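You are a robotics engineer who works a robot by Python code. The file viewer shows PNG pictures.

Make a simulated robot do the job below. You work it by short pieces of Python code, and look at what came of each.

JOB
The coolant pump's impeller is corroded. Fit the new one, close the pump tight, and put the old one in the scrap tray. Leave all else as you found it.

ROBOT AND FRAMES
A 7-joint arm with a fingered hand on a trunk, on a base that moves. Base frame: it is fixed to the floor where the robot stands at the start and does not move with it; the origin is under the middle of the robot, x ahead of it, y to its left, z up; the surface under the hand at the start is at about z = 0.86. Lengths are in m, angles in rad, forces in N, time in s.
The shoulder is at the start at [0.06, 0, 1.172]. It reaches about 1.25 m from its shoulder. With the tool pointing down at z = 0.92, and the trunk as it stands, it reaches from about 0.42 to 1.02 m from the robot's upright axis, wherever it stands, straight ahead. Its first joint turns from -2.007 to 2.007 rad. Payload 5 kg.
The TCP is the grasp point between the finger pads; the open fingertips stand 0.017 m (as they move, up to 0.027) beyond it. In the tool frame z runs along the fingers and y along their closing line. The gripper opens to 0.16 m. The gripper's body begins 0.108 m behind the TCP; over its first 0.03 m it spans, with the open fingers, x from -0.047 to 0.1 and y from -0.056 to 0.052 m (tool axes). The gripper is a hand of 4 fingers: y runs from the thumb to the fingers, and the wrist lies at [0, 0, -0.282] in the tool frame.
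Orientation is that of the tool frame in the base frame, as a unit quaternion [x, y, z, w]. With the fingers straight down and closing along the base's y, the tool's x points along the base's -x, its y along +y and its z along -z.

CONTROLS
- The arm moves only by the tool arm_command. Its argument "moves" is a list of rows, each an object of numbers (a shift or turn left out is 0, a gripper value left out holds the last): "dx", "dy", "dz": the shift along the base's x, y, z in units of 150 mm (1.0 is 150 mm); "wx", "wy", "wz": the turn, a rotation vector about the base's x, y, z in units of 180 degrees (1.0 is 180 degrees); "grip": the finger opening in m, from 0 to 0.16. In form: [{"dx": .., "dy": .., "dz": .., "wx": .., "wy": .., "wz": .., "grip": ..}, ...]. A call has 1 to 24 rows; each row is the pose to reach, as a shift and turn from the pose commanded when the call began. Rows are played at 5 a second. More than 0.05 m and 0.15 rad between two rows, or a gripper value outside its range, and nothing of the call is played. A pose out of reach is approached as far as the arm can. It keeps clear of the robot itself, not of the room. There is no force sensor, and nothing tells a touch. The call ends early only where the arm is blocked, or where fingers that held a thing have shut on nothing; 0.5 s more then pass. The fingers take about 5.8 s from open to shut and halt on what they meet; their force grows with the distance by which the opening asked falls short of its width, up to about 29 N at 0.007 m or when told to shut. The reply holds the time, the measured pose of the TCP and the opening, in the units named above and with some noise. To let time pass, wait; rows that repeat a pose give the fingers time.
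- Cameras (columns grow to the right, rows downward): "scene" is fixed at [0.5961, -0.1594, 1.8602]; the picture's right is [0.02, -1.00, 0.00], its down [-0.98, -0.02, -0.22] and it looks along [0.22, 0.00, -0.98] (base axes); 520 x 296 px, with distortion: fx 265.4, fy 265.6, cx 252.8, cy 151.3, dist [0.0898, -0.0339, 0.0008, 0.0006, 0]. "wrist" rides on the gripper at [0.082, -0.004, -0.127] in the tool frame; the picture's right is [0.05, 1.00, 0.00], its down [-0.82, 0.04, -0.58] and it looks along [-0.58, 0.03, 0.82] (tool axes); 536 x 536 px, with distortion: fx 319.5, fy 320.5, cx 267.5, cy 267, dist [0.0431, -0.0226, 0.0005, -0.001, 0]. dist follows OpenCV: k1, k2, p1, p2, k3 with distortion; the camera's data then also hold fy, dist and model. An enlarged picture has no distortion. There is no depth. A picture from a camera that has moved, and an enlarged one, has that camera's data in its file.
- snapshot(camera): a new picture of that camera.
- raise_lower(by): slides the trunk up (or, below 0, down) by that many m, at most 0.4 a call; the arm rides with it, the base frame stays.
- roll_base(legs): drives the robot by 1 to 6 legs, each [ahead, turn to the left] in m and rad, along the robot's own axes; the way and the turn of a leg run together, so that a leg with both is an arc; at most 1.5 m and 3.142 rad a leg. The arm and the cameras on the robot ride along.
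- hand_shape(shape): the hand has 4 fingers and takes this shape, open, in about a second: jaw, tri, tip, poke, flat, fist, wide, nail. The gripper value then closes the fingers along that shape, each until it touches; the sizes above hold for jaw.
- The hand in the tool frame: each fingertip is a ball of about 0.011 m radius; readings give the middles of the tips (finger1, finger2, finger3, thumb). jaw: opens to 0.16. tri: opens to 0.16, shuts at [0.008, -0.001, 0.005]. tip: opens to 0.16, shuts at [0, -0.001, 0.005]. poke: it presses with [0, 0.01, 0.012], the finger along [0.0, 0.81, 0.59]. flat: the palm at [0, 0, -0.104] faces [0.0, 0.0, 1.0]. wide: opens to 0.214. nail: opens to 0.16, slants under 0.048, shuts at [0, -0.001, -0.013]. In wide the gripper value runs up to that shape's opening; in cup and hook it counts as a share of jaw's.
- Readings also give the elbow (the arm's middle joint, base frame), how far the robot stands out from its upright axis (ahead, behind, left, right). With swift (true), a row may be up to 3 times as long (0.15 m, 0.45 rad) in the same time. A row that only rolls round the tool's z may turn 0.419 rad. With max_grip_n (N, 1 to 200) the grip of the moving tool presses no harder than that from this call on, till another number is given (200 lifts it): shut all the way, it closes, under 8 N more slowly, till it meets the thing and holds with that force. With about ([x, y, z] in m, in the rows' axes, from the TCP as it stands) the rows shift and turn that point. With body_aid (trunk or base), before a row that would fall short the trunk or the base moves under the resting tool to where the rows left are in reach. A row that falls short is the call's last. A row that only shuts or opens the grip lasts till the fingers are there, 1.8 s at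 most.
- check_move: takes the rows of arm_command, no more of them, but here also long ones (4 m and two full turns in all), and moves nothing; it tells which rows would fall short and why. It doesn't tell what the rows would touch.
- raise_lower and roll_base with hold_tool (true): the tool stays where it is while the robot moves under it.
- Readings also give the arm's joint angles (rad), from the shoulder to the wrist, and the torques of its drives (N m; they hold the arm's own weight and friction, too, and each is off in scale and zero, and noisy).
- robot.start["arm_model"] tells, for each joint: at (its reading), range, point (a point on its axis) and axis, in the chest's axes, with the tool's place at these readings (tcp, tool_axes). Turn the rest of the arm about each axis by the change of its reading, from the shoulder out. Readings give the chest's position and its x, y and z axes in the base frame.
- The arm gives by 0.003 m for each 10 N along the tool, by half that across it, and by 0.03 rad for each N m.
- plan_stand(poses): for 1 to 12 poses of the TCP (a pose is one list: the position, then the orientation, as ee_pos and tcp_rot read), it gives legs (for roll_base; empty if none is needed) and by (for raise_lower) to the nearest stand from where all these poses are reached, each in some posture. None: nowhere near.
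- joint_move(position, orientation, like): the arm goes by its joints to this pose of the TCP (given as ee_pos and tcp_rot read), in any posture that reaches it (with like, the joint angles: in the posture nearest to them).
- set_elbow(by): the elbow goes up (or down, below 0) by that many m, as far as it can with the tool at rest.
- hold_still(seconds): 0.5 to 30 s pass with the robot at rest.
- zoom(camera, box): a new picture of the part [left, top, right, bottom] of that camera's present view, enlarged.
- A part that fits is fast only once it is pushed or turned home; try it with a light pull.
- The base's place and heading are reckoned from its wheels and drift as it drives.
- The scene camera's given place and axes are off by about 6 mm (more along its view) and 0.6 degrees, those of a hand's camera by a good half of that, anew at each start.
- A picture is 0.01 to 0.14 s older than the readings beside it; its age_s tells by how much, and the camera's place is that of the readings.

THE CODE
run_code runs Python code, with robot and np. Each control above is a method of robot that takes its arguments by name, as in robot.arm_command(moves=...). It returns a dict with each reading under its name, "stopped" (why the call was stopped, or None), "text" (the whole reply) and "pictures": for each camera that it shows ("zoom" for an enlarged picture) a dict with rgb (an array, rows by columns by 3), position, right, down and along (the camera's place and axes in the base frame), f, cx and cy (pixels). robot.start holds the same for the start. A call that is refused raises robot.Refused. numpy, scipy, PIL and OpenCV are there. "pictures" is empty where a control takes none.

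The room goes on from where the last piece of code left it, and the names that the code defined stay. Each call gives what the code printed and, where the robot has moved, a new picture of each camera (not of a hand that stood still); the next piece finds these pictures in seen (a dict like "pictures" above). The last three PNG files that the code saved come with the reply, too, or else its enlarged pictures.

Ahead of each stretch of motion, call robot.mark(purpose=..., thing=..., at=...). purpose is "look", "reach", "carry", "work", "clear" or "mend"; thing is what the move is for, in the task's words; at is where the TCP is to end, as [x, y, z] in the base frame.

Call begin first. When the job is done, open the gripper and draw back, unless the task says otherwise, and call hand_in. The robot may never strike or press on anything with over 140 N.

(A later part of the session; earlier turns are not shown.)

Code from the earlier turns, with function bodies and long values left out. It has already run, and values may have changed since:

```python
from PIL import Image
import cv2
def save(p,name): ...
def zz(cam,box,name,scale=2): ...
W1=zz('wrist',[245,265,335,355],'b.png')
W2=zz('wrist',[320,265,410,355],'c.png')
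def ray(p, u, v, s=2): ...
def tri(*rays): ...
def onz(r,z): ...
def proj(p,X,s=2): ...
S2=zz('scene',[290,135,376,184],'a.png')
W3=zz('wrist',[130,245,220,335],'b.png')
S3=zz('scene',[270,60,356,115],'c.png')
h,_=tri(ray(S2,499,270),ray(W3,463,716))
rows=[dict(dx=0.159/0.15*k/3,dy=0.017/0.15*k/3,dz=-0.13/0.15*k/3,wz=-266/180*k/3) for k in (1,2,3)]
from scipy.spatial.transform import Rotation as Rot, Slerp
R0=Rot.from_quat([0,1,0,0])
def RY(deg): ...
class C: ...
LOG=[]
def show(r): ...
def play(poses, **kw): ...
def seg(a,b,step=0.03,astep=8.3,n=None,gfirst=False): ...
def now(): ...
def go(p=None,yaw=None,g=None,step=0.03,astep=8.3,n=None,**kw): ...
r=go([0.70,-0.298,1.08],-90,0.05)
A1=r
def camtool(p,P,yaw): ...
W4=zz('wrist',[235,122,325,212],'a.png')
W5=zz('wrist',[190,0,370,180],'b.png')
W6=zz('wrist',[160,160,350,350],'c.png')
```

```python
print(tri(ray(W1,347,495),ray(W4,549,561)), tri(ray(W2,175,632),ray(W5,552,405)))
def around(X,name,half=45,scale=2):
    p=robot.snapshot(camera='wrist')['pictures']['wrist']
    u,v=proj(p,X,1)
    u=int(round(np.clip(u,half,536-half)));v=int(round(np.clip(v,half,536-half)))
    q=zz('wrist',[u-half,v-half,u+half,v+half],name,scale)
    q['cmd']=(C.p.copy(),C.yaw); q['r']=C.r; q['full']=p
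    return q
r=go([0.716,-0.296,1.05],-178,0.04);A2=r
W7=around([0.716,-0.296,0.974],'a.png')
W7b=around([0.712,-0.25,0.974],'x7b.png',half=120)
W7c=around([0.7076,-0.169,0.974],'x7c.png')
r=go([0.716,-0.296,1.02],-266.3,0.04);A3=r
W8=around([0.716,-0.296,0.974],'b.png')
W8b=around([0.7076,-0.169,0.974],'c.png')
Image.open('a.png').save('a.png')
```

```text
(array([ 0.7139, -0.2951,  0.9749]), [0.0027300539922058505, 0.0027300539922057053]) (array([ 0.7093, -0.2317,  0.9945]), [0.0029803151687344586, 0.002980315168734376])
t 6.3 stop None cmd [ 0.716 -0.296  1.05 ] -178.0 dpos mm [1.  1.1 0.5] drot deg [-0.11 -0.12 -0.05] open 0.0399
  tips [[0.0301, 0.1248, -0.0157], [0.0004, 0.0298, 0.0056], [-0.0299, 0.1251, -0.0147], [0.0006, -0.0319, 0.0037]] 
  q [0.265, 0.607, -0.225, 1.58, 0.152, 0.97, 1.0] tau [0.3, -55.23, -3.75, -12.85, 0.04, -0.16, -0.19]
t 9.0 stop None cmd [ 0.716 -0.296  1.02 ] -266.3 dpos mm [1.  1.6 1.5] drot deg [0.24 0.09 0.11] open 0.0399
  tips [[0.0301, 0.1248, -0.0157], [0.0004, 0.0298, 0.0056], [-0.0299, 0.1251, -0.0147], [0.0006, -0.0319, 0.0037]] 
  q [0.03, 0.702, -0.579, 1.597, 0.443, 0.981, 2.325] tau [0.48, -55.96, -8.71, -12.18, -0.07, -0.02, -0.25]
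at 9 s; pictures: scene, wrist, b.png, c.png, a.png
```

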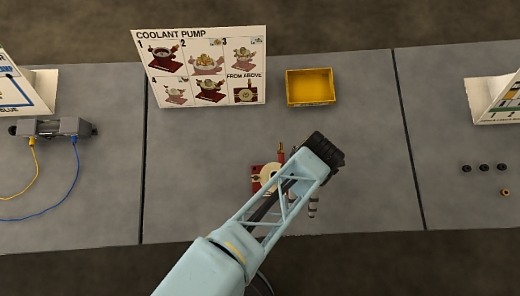

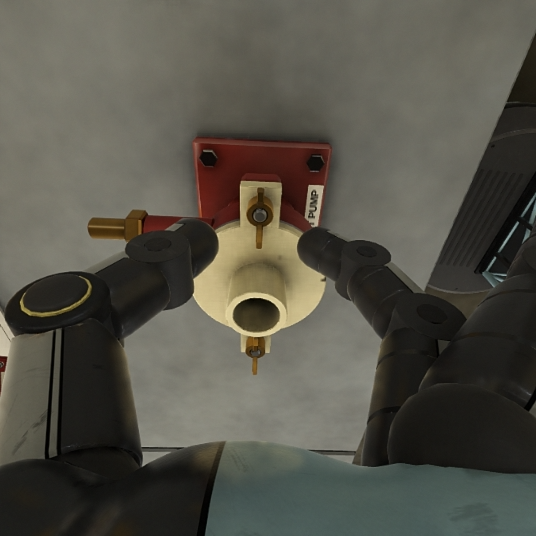

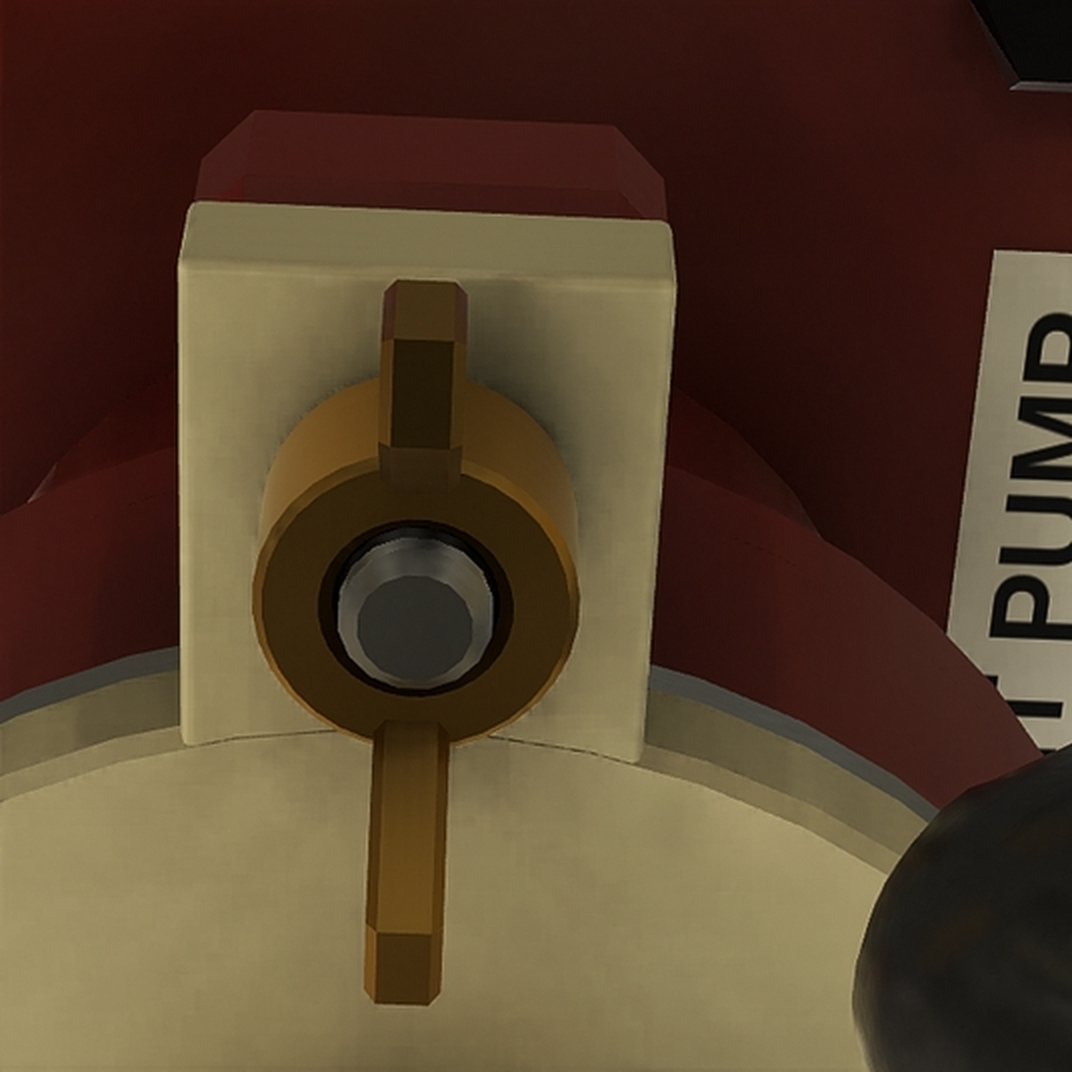

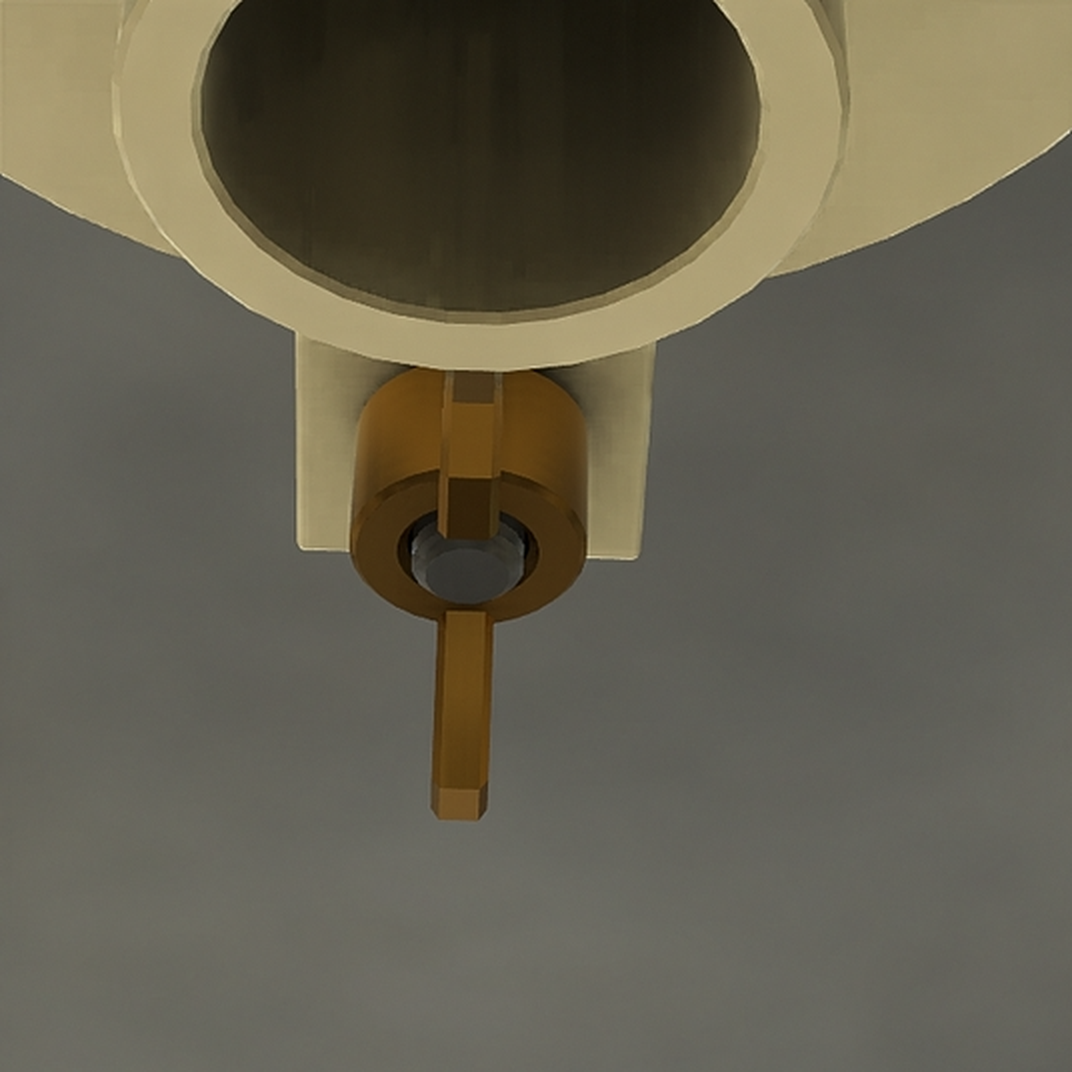

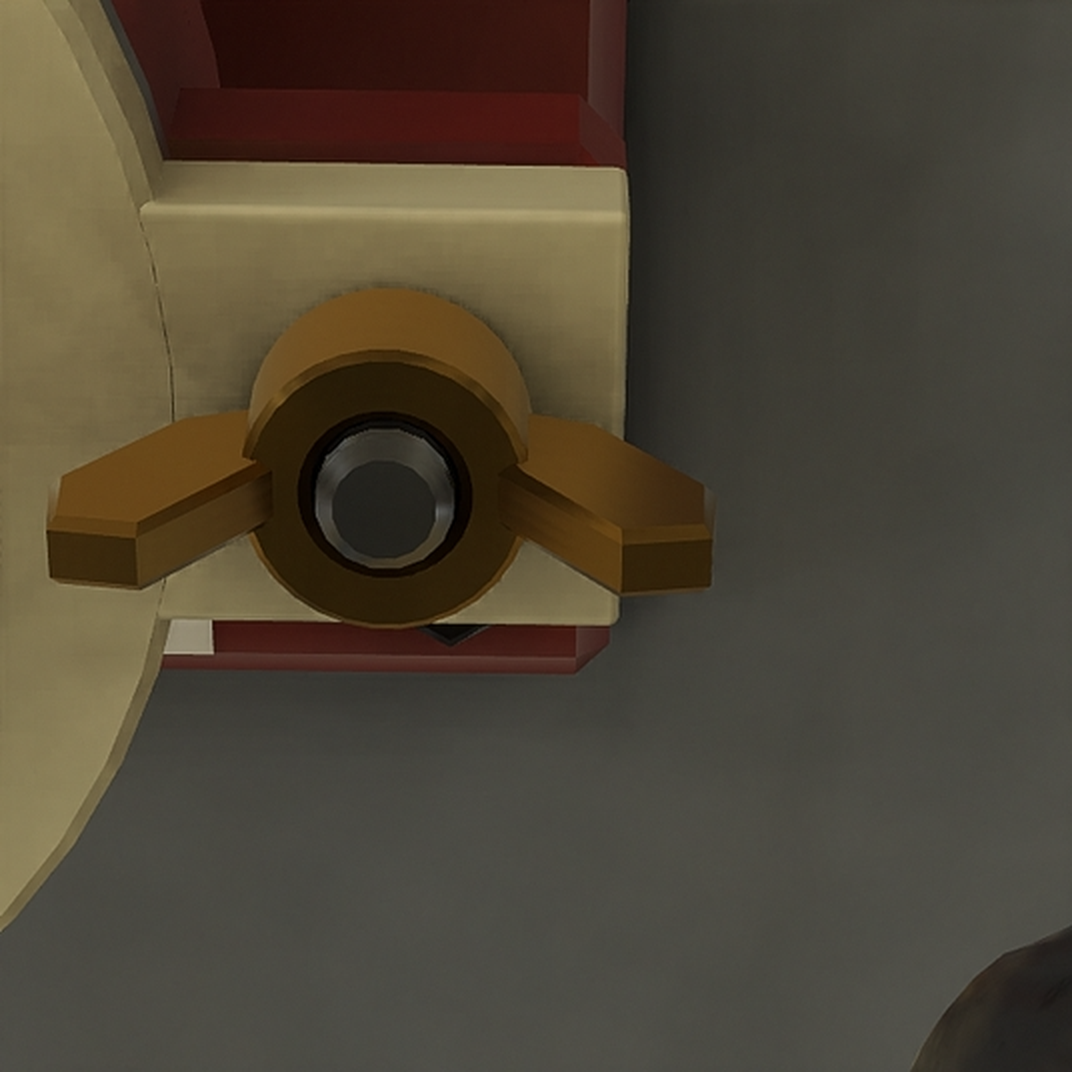

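```python
W8c=zz('wrist',[170,125,350,305],'a.png')
Image.open('x7b.png').save('b.png');Image.open('x7c.png').save('c.png')
print(A3['text'])
```

```text
time: 9.0
ee_pos: [0.717, -0.2944, 1.0215]
tcp_rot: [0.73, -0.683, -0.002, -0.001]
opening: 0.0399
shape: tip
fingertips: [[0.0301, 0.1248, -0.0157], [0.0004, 0.0298, 0.0056], [-0.0299, 0.1251, -0.0147], [0.0006, -0.0319, 0.0037]]
joint angles: [0.03, 0.702, -0.579, 1.597, 0.443, 0.981, 2.325]
joint torques: [0.48, -55.96, -8.71, -12.18, -0.07, -0.02, -0.25]
elbow: [0.4084, -0.0365, 1.5267]
joints allow a turn about the tool's z of: [1.047, -6.283]
trunk travel left (down, up): [-0.527, 0.463]
robot x, y, heading: [0.0004, 0.0019, -0.002]
stands out: [0.801, 0.31, 0.35, 0.402]
chest position: [-0.0013, 0.0004, 1.1697]
chest axes: [[1.0, 0.0, 0.0], [0.0, 1.0, 0.0001], [0.0, -0.0001, 1.0]]
at 9 s; pictures: a.png, b.png, c.png
```

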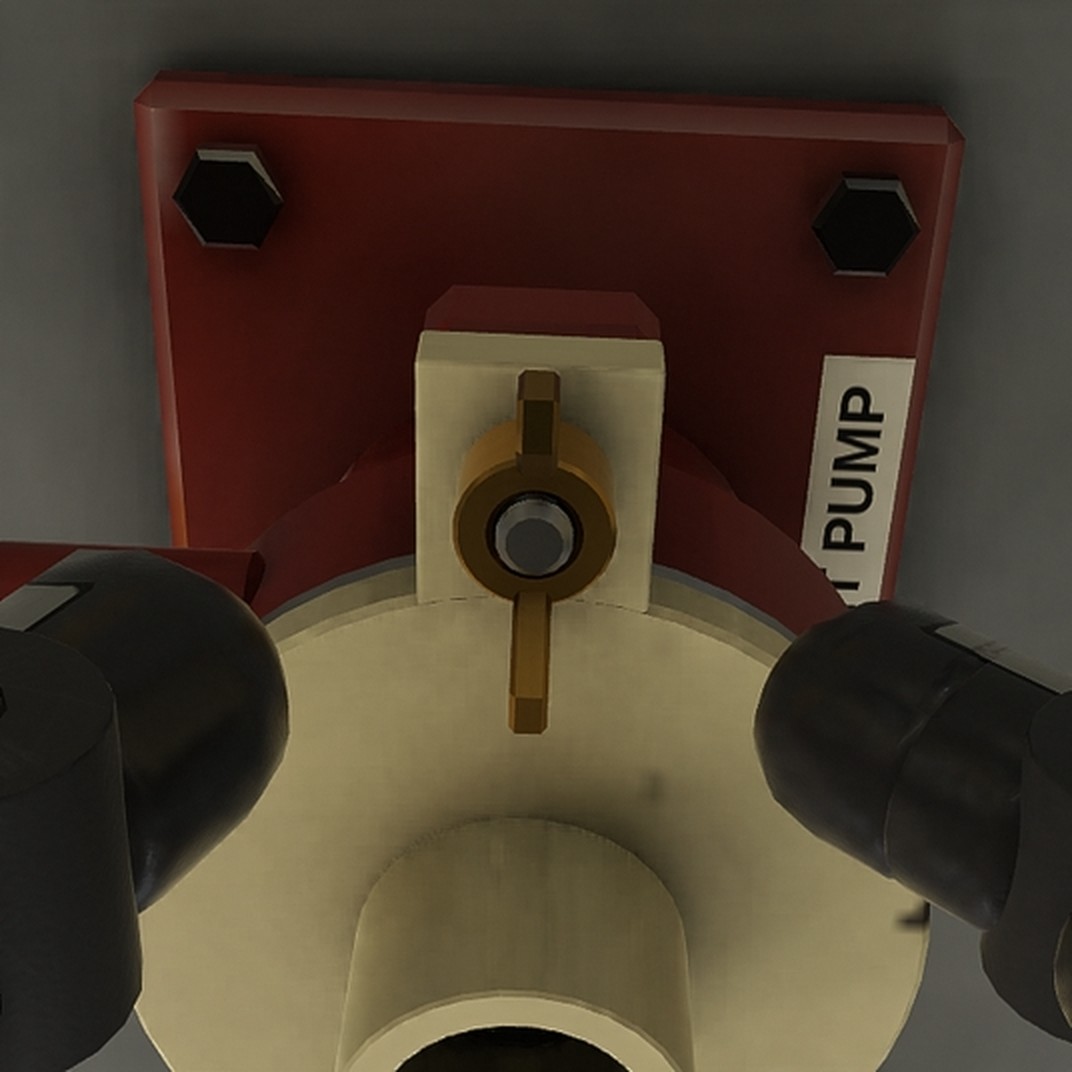

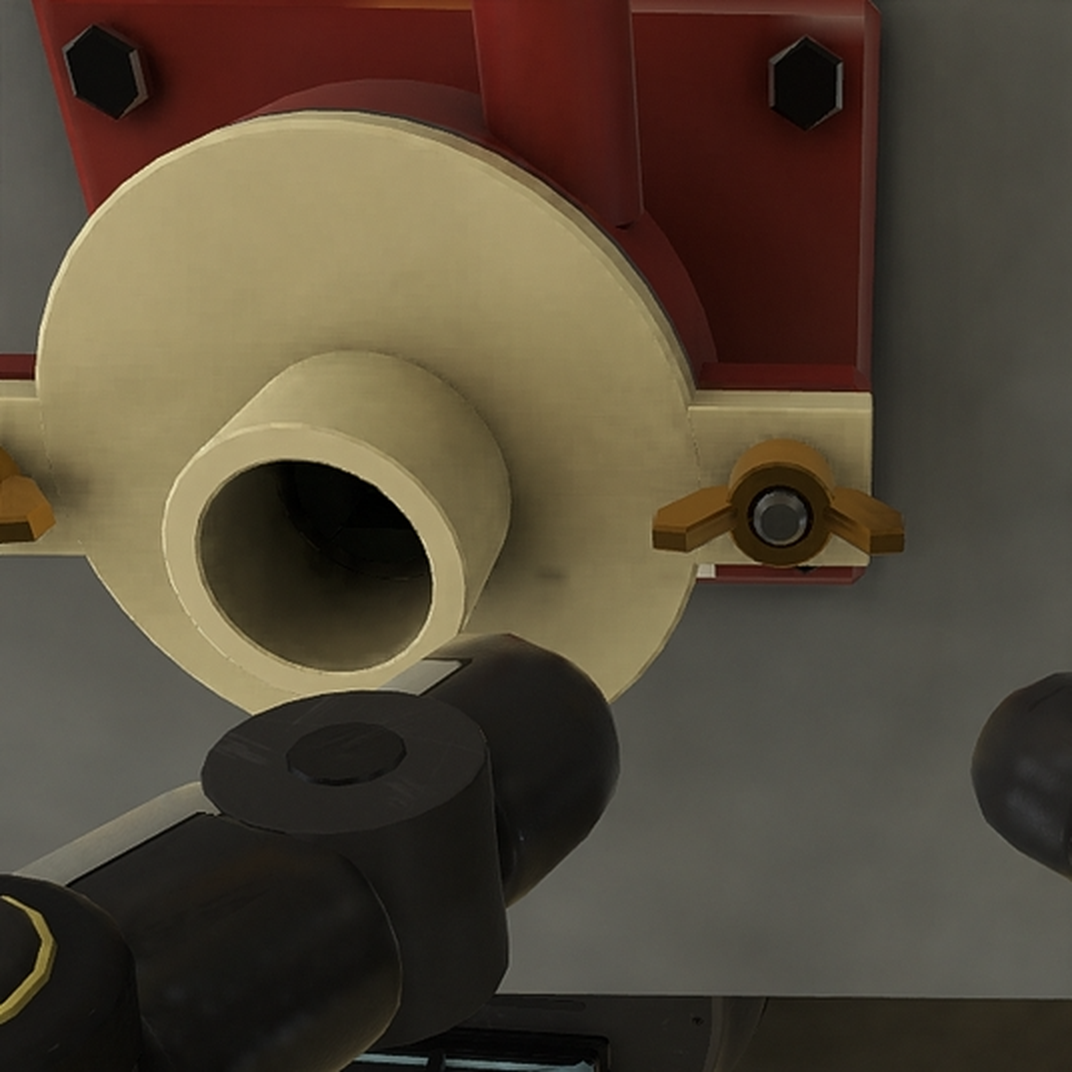

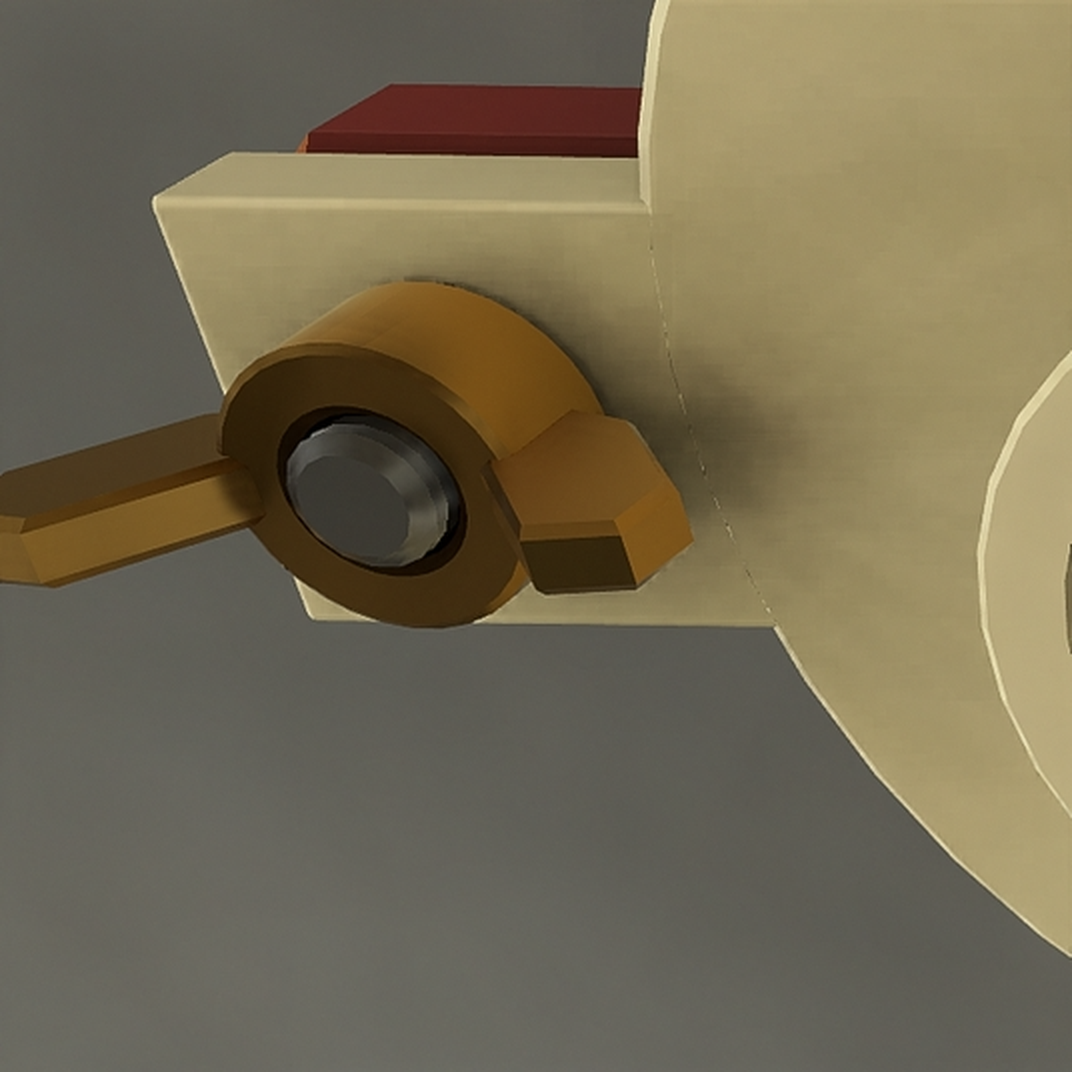

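```python
from scipy.optimize import least_squares
def nrm(p,u,v,s=2):
    return np.array([((u+.5)/s-.5-p['cx'])/p['f'],((v+.5)/s-.5-p['cy'])/p['f']])
def camR(p): 
    M=np.array([p['right'],p['down'],p['along']]).T
    U,_,Vt=np.linalg.svd(M); return U@Vt
VIEWS=[dict(p=W1,cmd=(np.array([0.557,-0.312,1.11]),0.)),dict(p=W4,cmd=(np.array([0.70,-0.298,1.08]),-90.)),dict(p=W7,cmd=W7['cmd']),dict(p=W8,cmd=W8['cmd'])]
OBS=[]
def ob(i,p,**k):
    for n,uv in k.items(): OBS.append((i,n,nrm(p,*uv),1.0/p['f']))
ob(0,W1,sR=(347,495),eRn=(201,301),wRo=(177,552),wRi=(522,549));ob(0,W2,sL=(822,478),wLi=(674,536))
ob(1,W4,sR=(549,561),eRn=(352,701),eRf=(733,694),wRi=(553,334),wRo=(552,847));ob(1,W5,bnr=(249,819),bfr=(795,805))
ob(2,W7,sR=(380,509),eRf=(628,213),eRn=(618,624),wRi=(93,558),wRo=(667,567));ob(2,W7c,sL=(348,501),wLi=(581,564),eLf=(154,203),eLn=(312,619));ob(2,W7b,bfr=(806,85))
ob(3,W8,sR=(414,630),eRf=(180,264),eRn=(676,285),wRo=(422,394),wRi=(404,969));ob(3,W8b,sL=(467,575),wLi=(469,508),eLf=(299,549),eLn=(639,559));ob(3,W8c,bfr=(226,204),bnr=(866,231))
Rc0=RY(0).as_matrix().T@camR(W1); tc0=np.array([0.0815,-0.004,-0.1275])
def BA(mode,sp=0.0006,sr=0.002,verbose=True):
    names=sorted({o[1] for o in OBS}); nv=len(VIEWS)
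    def poses(x):
        out=[]
        for i,V in enumerate(VIEWS):
            d=x[6+6*i:12+6*i]
            if mode=='cmd': Rt=RY(V['cmd'][1]).as_matrix(); P=V['cmd'][0]
            else: Rt=camR(V['p'])@Rc0.T; P=np.array(V['p']['position'])-Rt@tc0
            Rt=Rot.from_rotvec(d[3:]).as_matrix()@Rt; P=P+d[:3]
            out.append((Rt@Rot.from_rotvec(x[3:6]).as_matrix()@Rc0,P+Rt@(tc0+x[:3])))
        return out
    def res(x):
        ps=poses(x); pts=dict(zip(names,x[6+6*nv:].reshape(-1,3)))
        r=[x[:3]/0.004,x[3:6]/0.006]
        for i in range(nv): r+= [x[6+6*i:9+6*i]/sp,x[9+6*i:12+6*i]/sr]
        for i,n,uv,s in OBS:
            c=ps[i][0].T@(pts[n]-ps[i][1]); r.append((c[:2]/c[2]-uv)/s)
        return np.concatenate(r)
    x0=np.concatenate([np.zeros(6+6*nv),np.tile([0.71,-0.25,0.95],len(names))])
    s=least_squares(res,x0,x_scale=1e-3); x=s.x
    cov=np.sqrt(np.diag(np.linalg.inv(s.jac.T@s.jac)))
    pts=dict(zip(names,x[6+6*nv:].reshape(-1,3)))
    if verbose:
        print(mode,'cost',s.cost,'dt',x[:3]*1000,'+-',cov[:3]*1000,'dr',np.degrees(x[3:6]),'+-',np.degrees(cov[3:6]))
        for i in range(nv): print('  v',i,np.round(x[6+6*i:9+6*i]*1000,2),np.round(np.degrees(x[9+6*i:12+6*i]),2))
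        for j,n in enumerate(names): print('  ',n,pts[n],np.round(cov[6+6*nv+3*j:9+6*nv+3*j]*1000,1))
    return dict(tc=tc0+x[:3],Rc=Rot.from_rotvec(x[3:6]).as_matrix()@Rc0,pts=pts,poses=poses(x))
B1=BA('cmd');B2=BA('cam')
```

```text
cmd cost 11.089111422099425 dt [3.6201 4.795  0.0397] +- [0.8586 0.6576 3.9998] dr [-0.0913 -0.2572  0.1676] +- [0.0882 0.1525 0.2494]
  v 0 [-0.12 -0.26 -0.34] [-0.08  0.04  0.05]
  v 1 [0.21 0.08 0.15] [ 0.01 -0.04 -0.04]
  v 2 [ 0.08 -0.   -0.19] [-0.02  0.    0.  ]
  v 3 [-0.16  0.19  0.39] [ 0.07  0.03 -0.03]
   bfr [ 0.7608 -0.291   0.8733] [0.7 0.6 4.9]
   bnr [ 0.6697 -0.2975  0.8734] [0.5 0.4 4.9]
   eLf [ 0.7181 -0.1512  0.959 ] [0.8 1.1 4.4]
   eLn [ 0.6926 -0.1524  0.9585] [0.8 1.1 4.4]
   eRf [ 0.7289 -0.3049  0.9587] [0.4 0.4 4.4]
   eRn [ 0.7032 -0.3067  0.9585] [0.4 0.4 4.4]
   sL [ 0.7065 -0.1649  0.9715] [0.7 0.9 4.3]
   sR [ 0.7151 -0.292   0.9717] [0.4 0.4 4.3]
   wLi [ 0.7074 -0.1812  0.9792] [0.7 0.8 4.3]
   wRi [ 0.714  -0.2762  0.9791] [0.4 0.4 4.3]
   wRo [ 0.7162 -0.308   0.979 ] [0.4 0.4 4.3]
cam cost 11.03258265743342 dt [ 3.2859  4.1808 -0.0389] +- [0.8584 0.6596 3.999 ] dr [ 0.1003 -0.2865 -0.3176] +- [0.0881 0.1522 0.249 ]
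  v 0 [-0.11  0.28 -0.15] [0.01 0.02 0.07]
  v 1 [0.05 0.06 0.06] [-0.02 -0.02 -0.05]
  v 2 [-0.31 -0.13 -0.26] [0.03 0.04 0.02]
  v 3 [ 0.37 -0.2   0.35] [-0.   -0.02 -0.02]
   bfr [ 0.7633 -0.2898  0.8729] [0.7 0.6 4.9]
   bnr [ 0.6718 -0.297   0.8729] [0.5 0.4 4.9]
   eLf [ 0.7192 -0.1496  0.9589] [0.8 1.1 4.4]
   eLn [ 0.6937 -0.151   0.9583] [0.8 1.1 4.4]
   eRf [ 0.7312 -0.3042  0.9589] [0.5 0.4 4.4]
   eRn [ 0.7055 -0.3061  0.9587] [0.4 0.4 4.4]
   sL [ 0.7076 -0.1635  0.9714] [0.7 0.9 4.3]
   sR [ 0.7173 -0.2913  0.9719] [0.4 0.4 4.3]
   wLi [ 0.7087 -0.1798  0.9791] [0.7 0.8 4.3]
   wRi [ 0.716  -0.2755  0.9793] [0.4 0.4 4.3]
   wRo [ 0.7185 -0.3073  0.9793] [0.4 0.4 4.3]
at 9 s; pictures: none, as the robot has not moved
```

```python
CAL=dict(tc=B1['tc'].copy(),Rc=B1['Rc'].copy())
def ptool(p,X,s=2,cal=None):
    cal=cal or CAL
    c=cal['Rc'].T@(np.array(X)-cal['tc'])
    return np.array([(p['cx']+p['f']*c[0]/c[2]+.5)*s-.5,(p['cy']+p['f']*c[1]/c[2]+.5)*s-.5])
def big(p,s=2,gain=1.0):
    im=np.array(Image.fromarray(p['rgb']).resize((p['rgb'].shape[1]*s,p['rgb'].shape[0]*s),Image.LANCZOS))
    if gain!=1: im=(255*(im/255.)**(1/gain)).astype(np.uint8)
    return np.ascontiguousarray(im)
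def ballpts(c,rad,cal=None):
    cal=cal or CAL
    d=np.array(c)-cal['tc'];d/=np.linalg.norm(d);a=np.cross(d,[0,1,0]);a/=np.linalg.norm(a);b=np.cross(d,a)
    return [np.array(c)+rad*(np.cos(t)*a+np.sin(t)*b) for t in np.linspace(0,2*np.pi,40)]
def poly(im,pts,col): cv2.polylines(im,[np.round(np.array(pts)*8).astype(np.int32)],False,col,1,cv2.LINE_AA,3)
W9=zz('wrist',[165,165,355,355],'x.png')
im=big(W9,gain=1.6)
for t in A3['fingertips']: poly(im,[ptool(W9,X) for X in ballpts(t,0.011)],(0,255,0))
Image.fromarray(im).save('a.png')
im=big(W6,gain=1.6)
for t in A1['fingertips']: poly(im,[ptool(W6,X) for X in ballpts(t,0.011)],(0,255,0))
Image.fromarray(im).save('b.png')
p0=robot.start['pictures']['wrist']
K=np.array([[p0['f'],0,p0['cx']],[0,p0['fy'],p0['cy']],[0,0,1]]);K2=K.copy();K2[1,1]=p0['f']
def undist(p):
    q=dict(p);q['rgb']=cv2.undistort(p['rgb'],K,p0['dist'],None,K2);return q
q=undist(p0);im=big(q,gain=1.6)
for t in robot.start['fingertips']: poly(im,[ptool(q,X) for X in ballpts(t,0.011)],(0,255,0))
Image.fromarray(im).save('c.png')
```

```text
at 9 s; pictures: a.png, b.png, c.png
```

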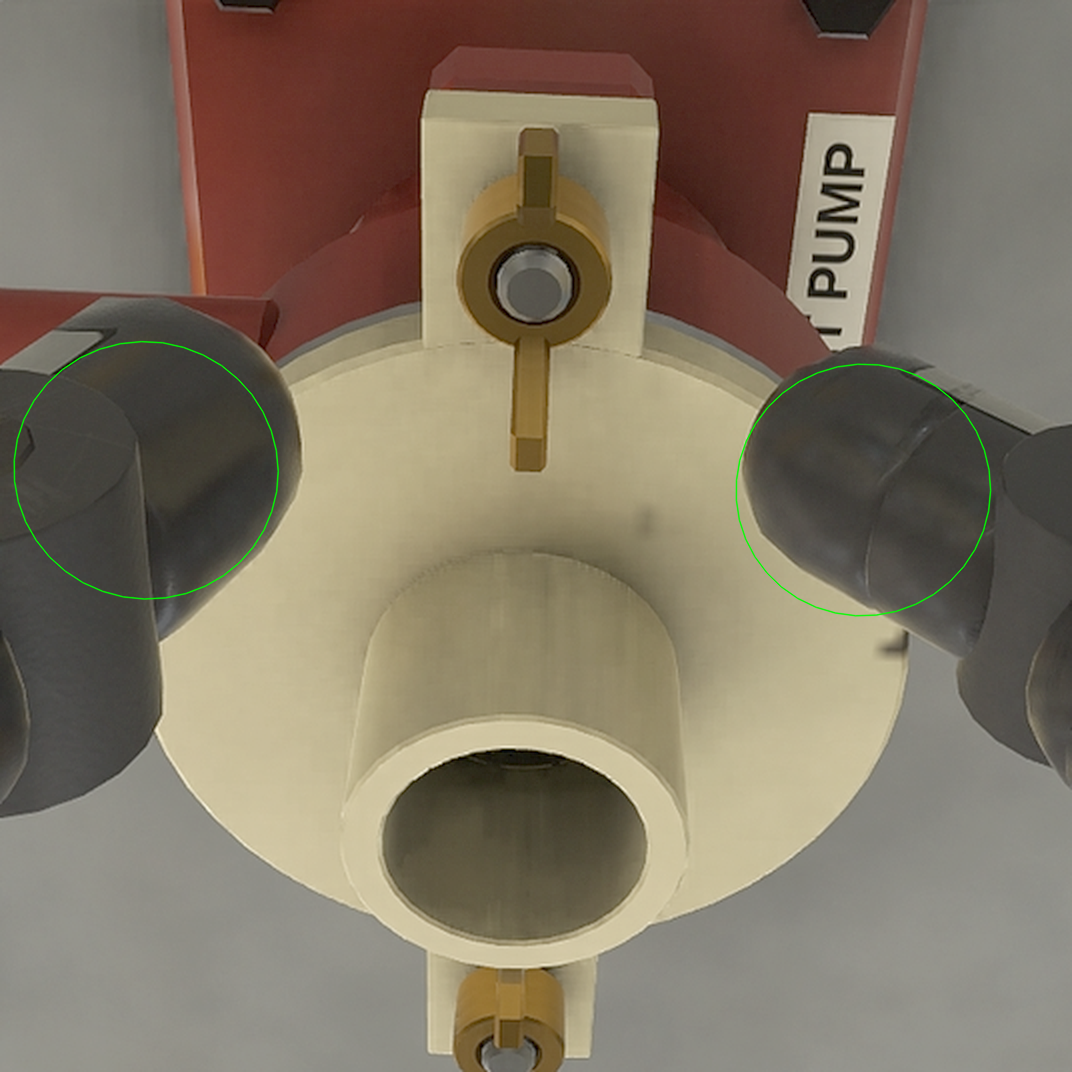

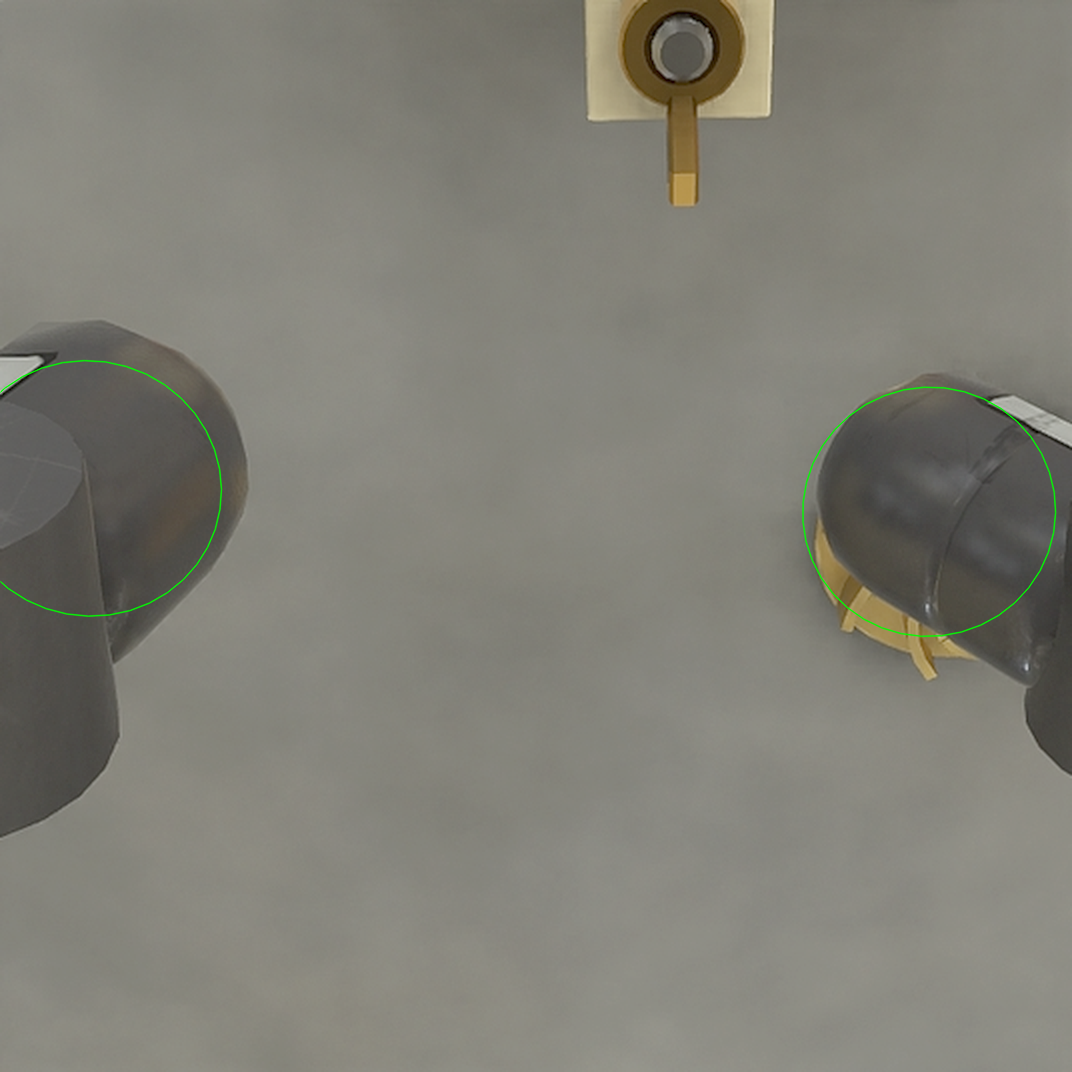

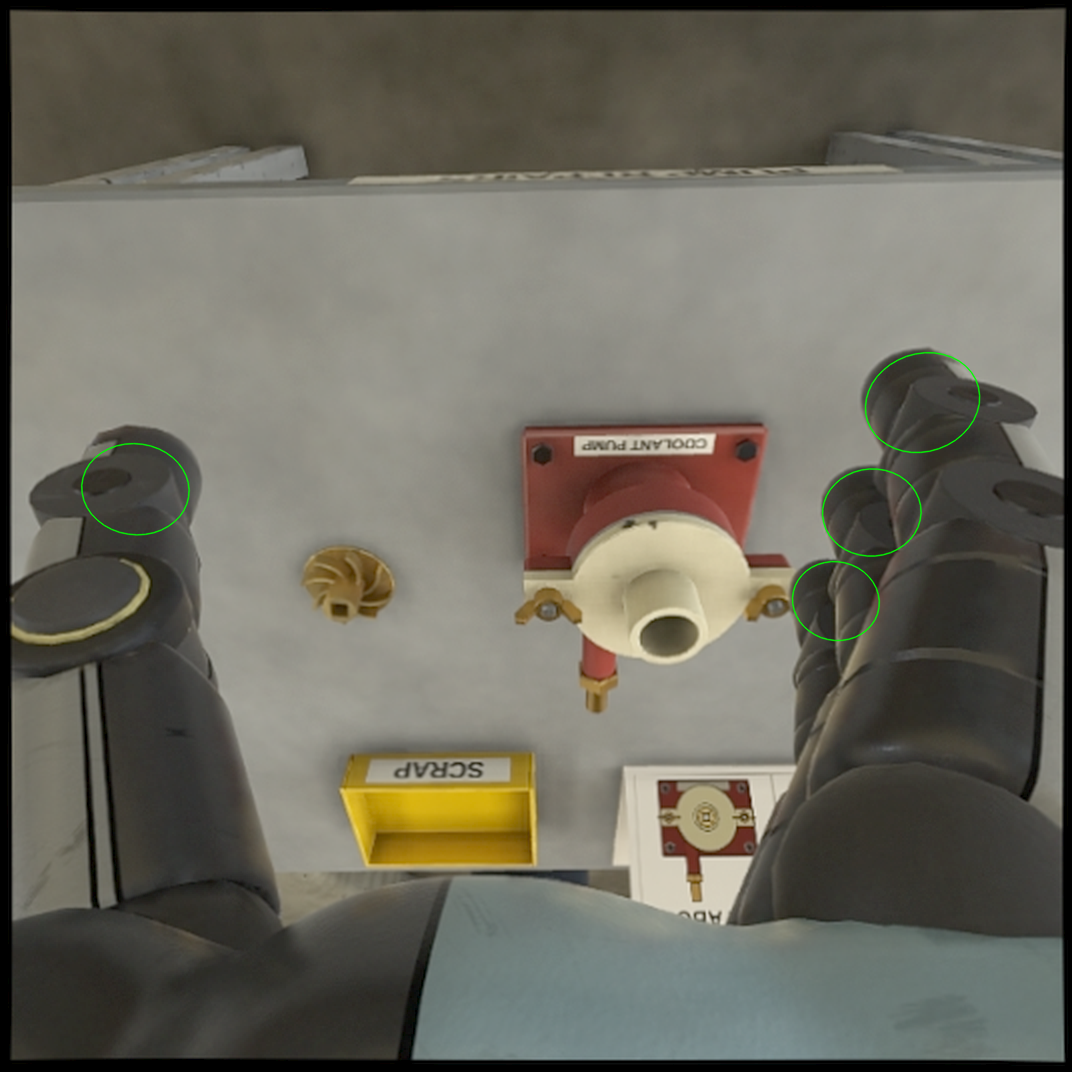

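```python
def cam(p,cmd=None,cal=None):
    cal=cal or CAL
    P,yaw=cmd if cmd is not None else p['cmd']
    Rt=RY(yaw).as_matrix();Rc=Rt@cal['Rc']
    q=dict(p);q['position']=P+Rt@cal['tc'];q['right'],q['down'],q['along']=Rc.T;return q
def camB(p,B,i):
    q=dict(p);q['position']=B['poses'][i][1];q['right'],q['down'],q['along']=B['poses'][i][0].T;return q
a=camB(W8,B1,3);b=camB(W7,B1,2);c=camB(W1,B1,0);d=camB(W4,B1,1)
ht=tri(ray(a,416,609),ray(b,385,494),ray(c,347,482),ray(d,549,549));print('hubtop',ht)
print('dia',np.linalg.norm(onz(ray(a,252,605),ht[0][2])-onz(ray(a,580,605),ht[0][2])),'stud',np.linalg.norm(onz(ray(a,338,610),ht[0][2])-onz(ray(a,494,610),ht[0][2])))
SR=np.array([0.7153,-0.292]);SL=np.array([0.7066,-0.1648])
r=go([*SR,0.983],-266.1,0.026,step=0.01)
W10=around([*SR,0.974],'a.png',half=70)
```

```text
hubtop (array([ 0.7152, -0.2921,  0.9696]), [8.063263038153512e-05, 3.394989469089226e-05, 8.295428853476195e-05, 6.621550093760782e-05])
dia 0.016913108726257967 stud 0.008050836236655623
t 10.2 stop None cmd [ 0.7153 -0.292   0.983 ] -266.1 dpos mm [0.5 1.6 2.7] drot deg [0.23 0.25 0.07] open 0.024
  tips [[0.0306, 0.1226, -0.0135], [0.0007, 0.0177, 0.0051], [-0.0303, 0.1231, -0.0136], [-0.0005, -0.0235, 0.0031]] 
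  q [0.037, 0.738, -0.559, 1.623, 0.468, 0.922, 2.307] tau [-0.49, -56.98, -9.57, -11.3, 0.16, -0.09, -0.19]
at 10 s; pictures: scene, wrist, a.png
```

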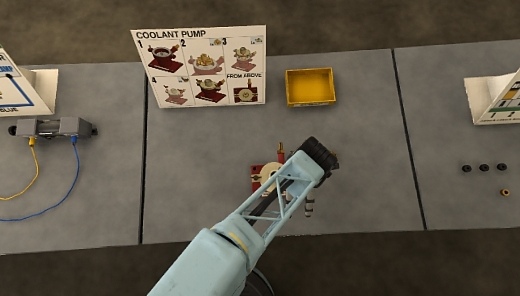

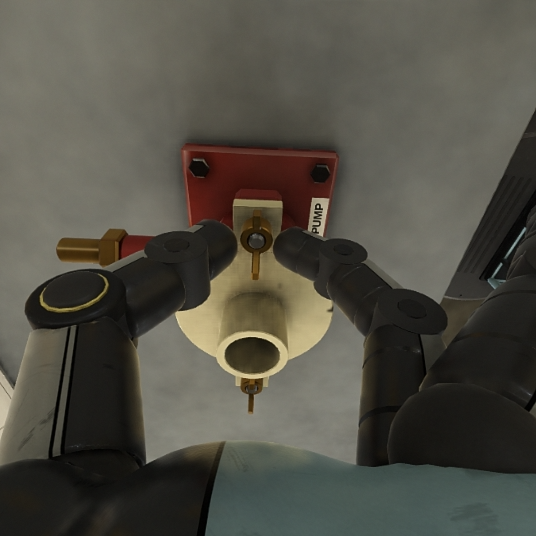

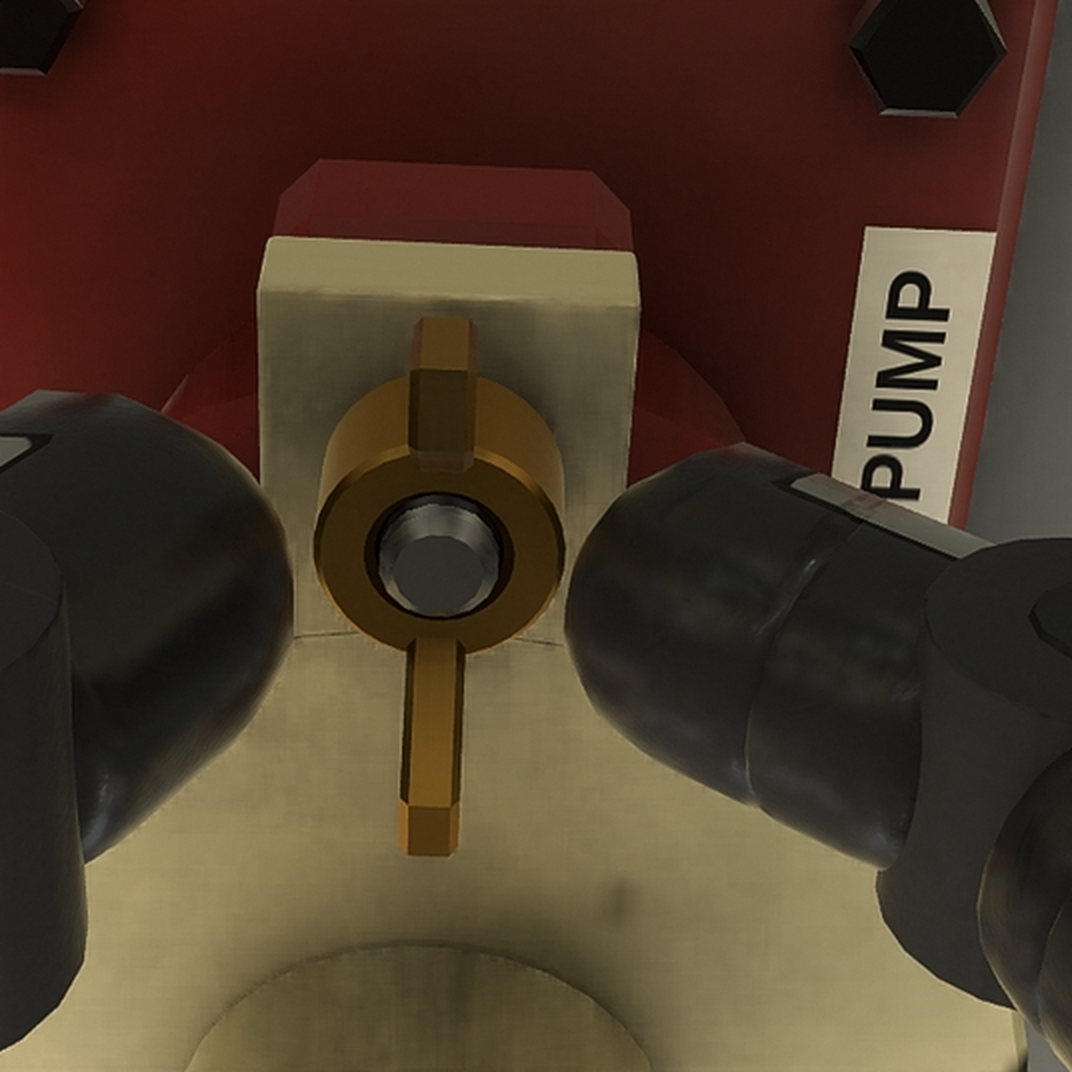

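```python
VIEWS.append(dict(p=W10,cmd=W10['cmd']))
ob(4,W10,sR=(439,571),eRf=(258,290),eRn=(639,309),wRo=(443,412),wRi=(430,831),bnr=(928,52))
B1=BA('cmd')
CAL=dict(tc=B1['tc']+[0,0,-0.003],Rc=B1['Rc'].copy())
p=np.array([*SR,0.9795])
r=play([(p,C.yaw,0.026),(p,C.yaw,0.0)],max_grip_n=25)
W11=around([*SR,0.974],'a.png',half=70)
```

```text
cmd cost 14.923008825932127 dt [4.1163 4.9744 0.0572] +- [0.7683 0.5917 3.9999] dr [-0.1062 -0.2445  0.2305] +- [0.081  0.1449 0.2415]
  v 0 [-0.22 -0.31 -0.34] [-0.08  0.04  0.05]
  v 1 [ 0.28 -0.05  0.18] [-0.   -0.04 -0.05]
  v 2 [ 0.21  0.1  -0.38] [-0.02 -0.    0.  ]
  v 3 [0.24 0.3  0.16] [ 0.05 -0.   -0.04]
  v 4 [-0.5  -0.03  0.38] [ 0.03  0.02 -0.  ]
   bfr [ 0.7614 -0.2911  0.8716] [0.6 0.5 4.7]
   bnr [ 0.6698 -0.2976  0.8714] [0.5 0.4 4.7]
   eLf [ 0.7186 -0.1506  0.9578] [0.7 1.  4.3]
   eLn [ 0.693  -0.1518  0.9573] [0.7 0.9 4.3]
   eRf [ 0.7293 -0.305   0.9575] [0.4 0.4 4.3]
   eRn [ 0.7035 -0.3067  0.9573] [0.3 0.3 4.3]
   sL [ 0.7069 -0.1644  0.9704] [0.7 0.8 4.2]
   sR [ 0.7154 -0.292   0.9705] [0.3 0.4 4.2]
   wLi [ 0.7078 -0.1807  0.9781] [0.6 0.7 4.2]
   wRi [ 0.7143 -0.2762  0.978 ] [0.3 0.4 4.2]
   wRo [ 0.7165 -0.308   0.9779] [0.3 0.4 4.2]
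t 11.9 stop None cmd [ 0.7153 -0.292   0.9795] -266.1 dpos mm [0.4 2.3 1.1] drot deg [0.16 0.17 0.07] open 0.0131
  tips [[0.0298, 0.1118, -0.0046], [-0.0002, 0.0155, 0.0062], [-0.0301, 0.1124, -0.005], [0.0003, -0.0174, 0.0029]] 
  q [0.037, 0.742, -0.557, 1.623, 0.469, 0.916, 2.304] tau [0.14, -57.44, -9.8, -10.74, -0.13, 0.41, -0.14]
at 12 s; pictures: scene, wrist, a.png
```

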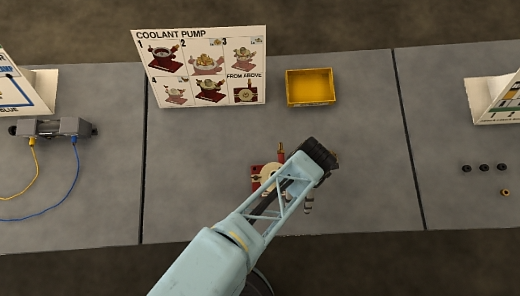

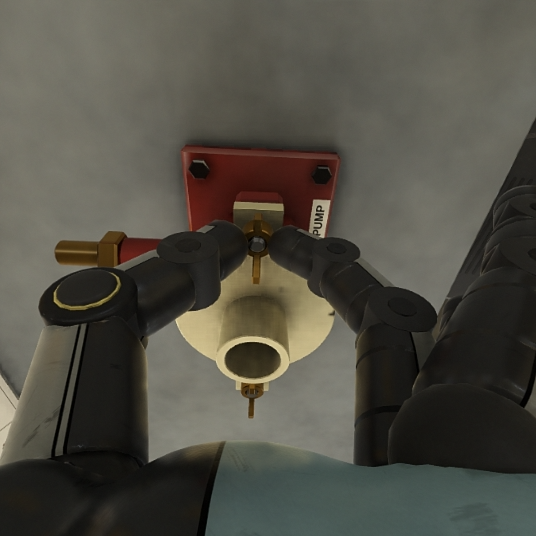

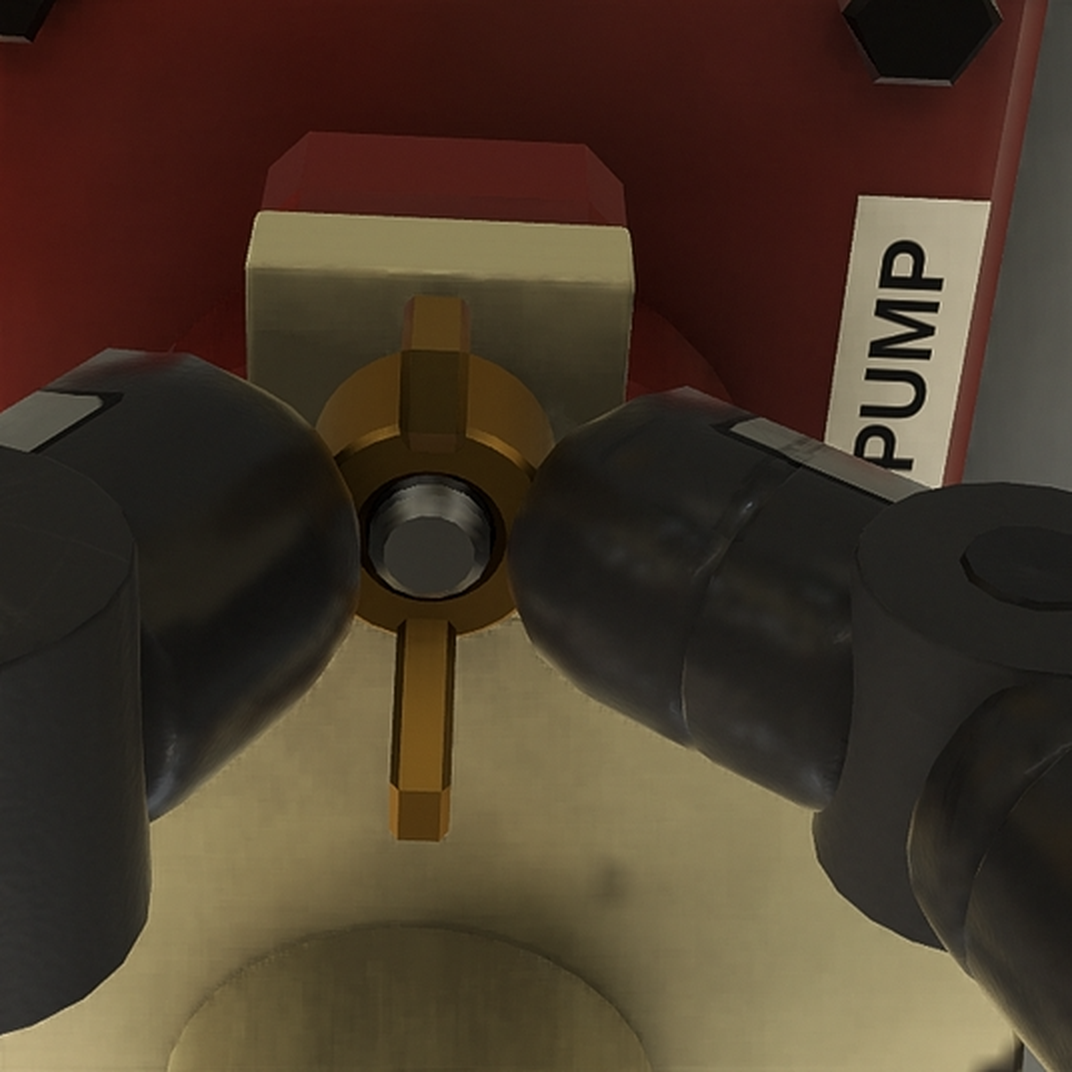

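```python
W12=zz('wrist',[100,150,400,450],'a.png'); W12['cmd']=(C.p.copy(),C.yaw)
def toolcam(p,cal=None):
    cal=cal or CAL
    q=dict(p);q['position']=cal['tc'];q['right'],q['down'],q['along']=cal['Rc'].T;return q
im=big(W12,gain=1.8)
for y in np.arange(-0.07,0.071,0.01): poly(im,[ptool(W12,[0.013,y,z]) for z in (-0.05,0.02)],(0,160,0))
for z in np.arange(-0.05,0.021,0.01): poly(im,[ptool(W12,[0.013,y,z]) for y in (-0.07,0.07)],(255,0,0) if abs(z)<1e-6 else (0,160,0))
Image.fromarray(im).save('a.png')
S4=zz('scene',[240,140,350,225],'b.png')
```

```text
at 12 s; pictures: a.png, b.png
```

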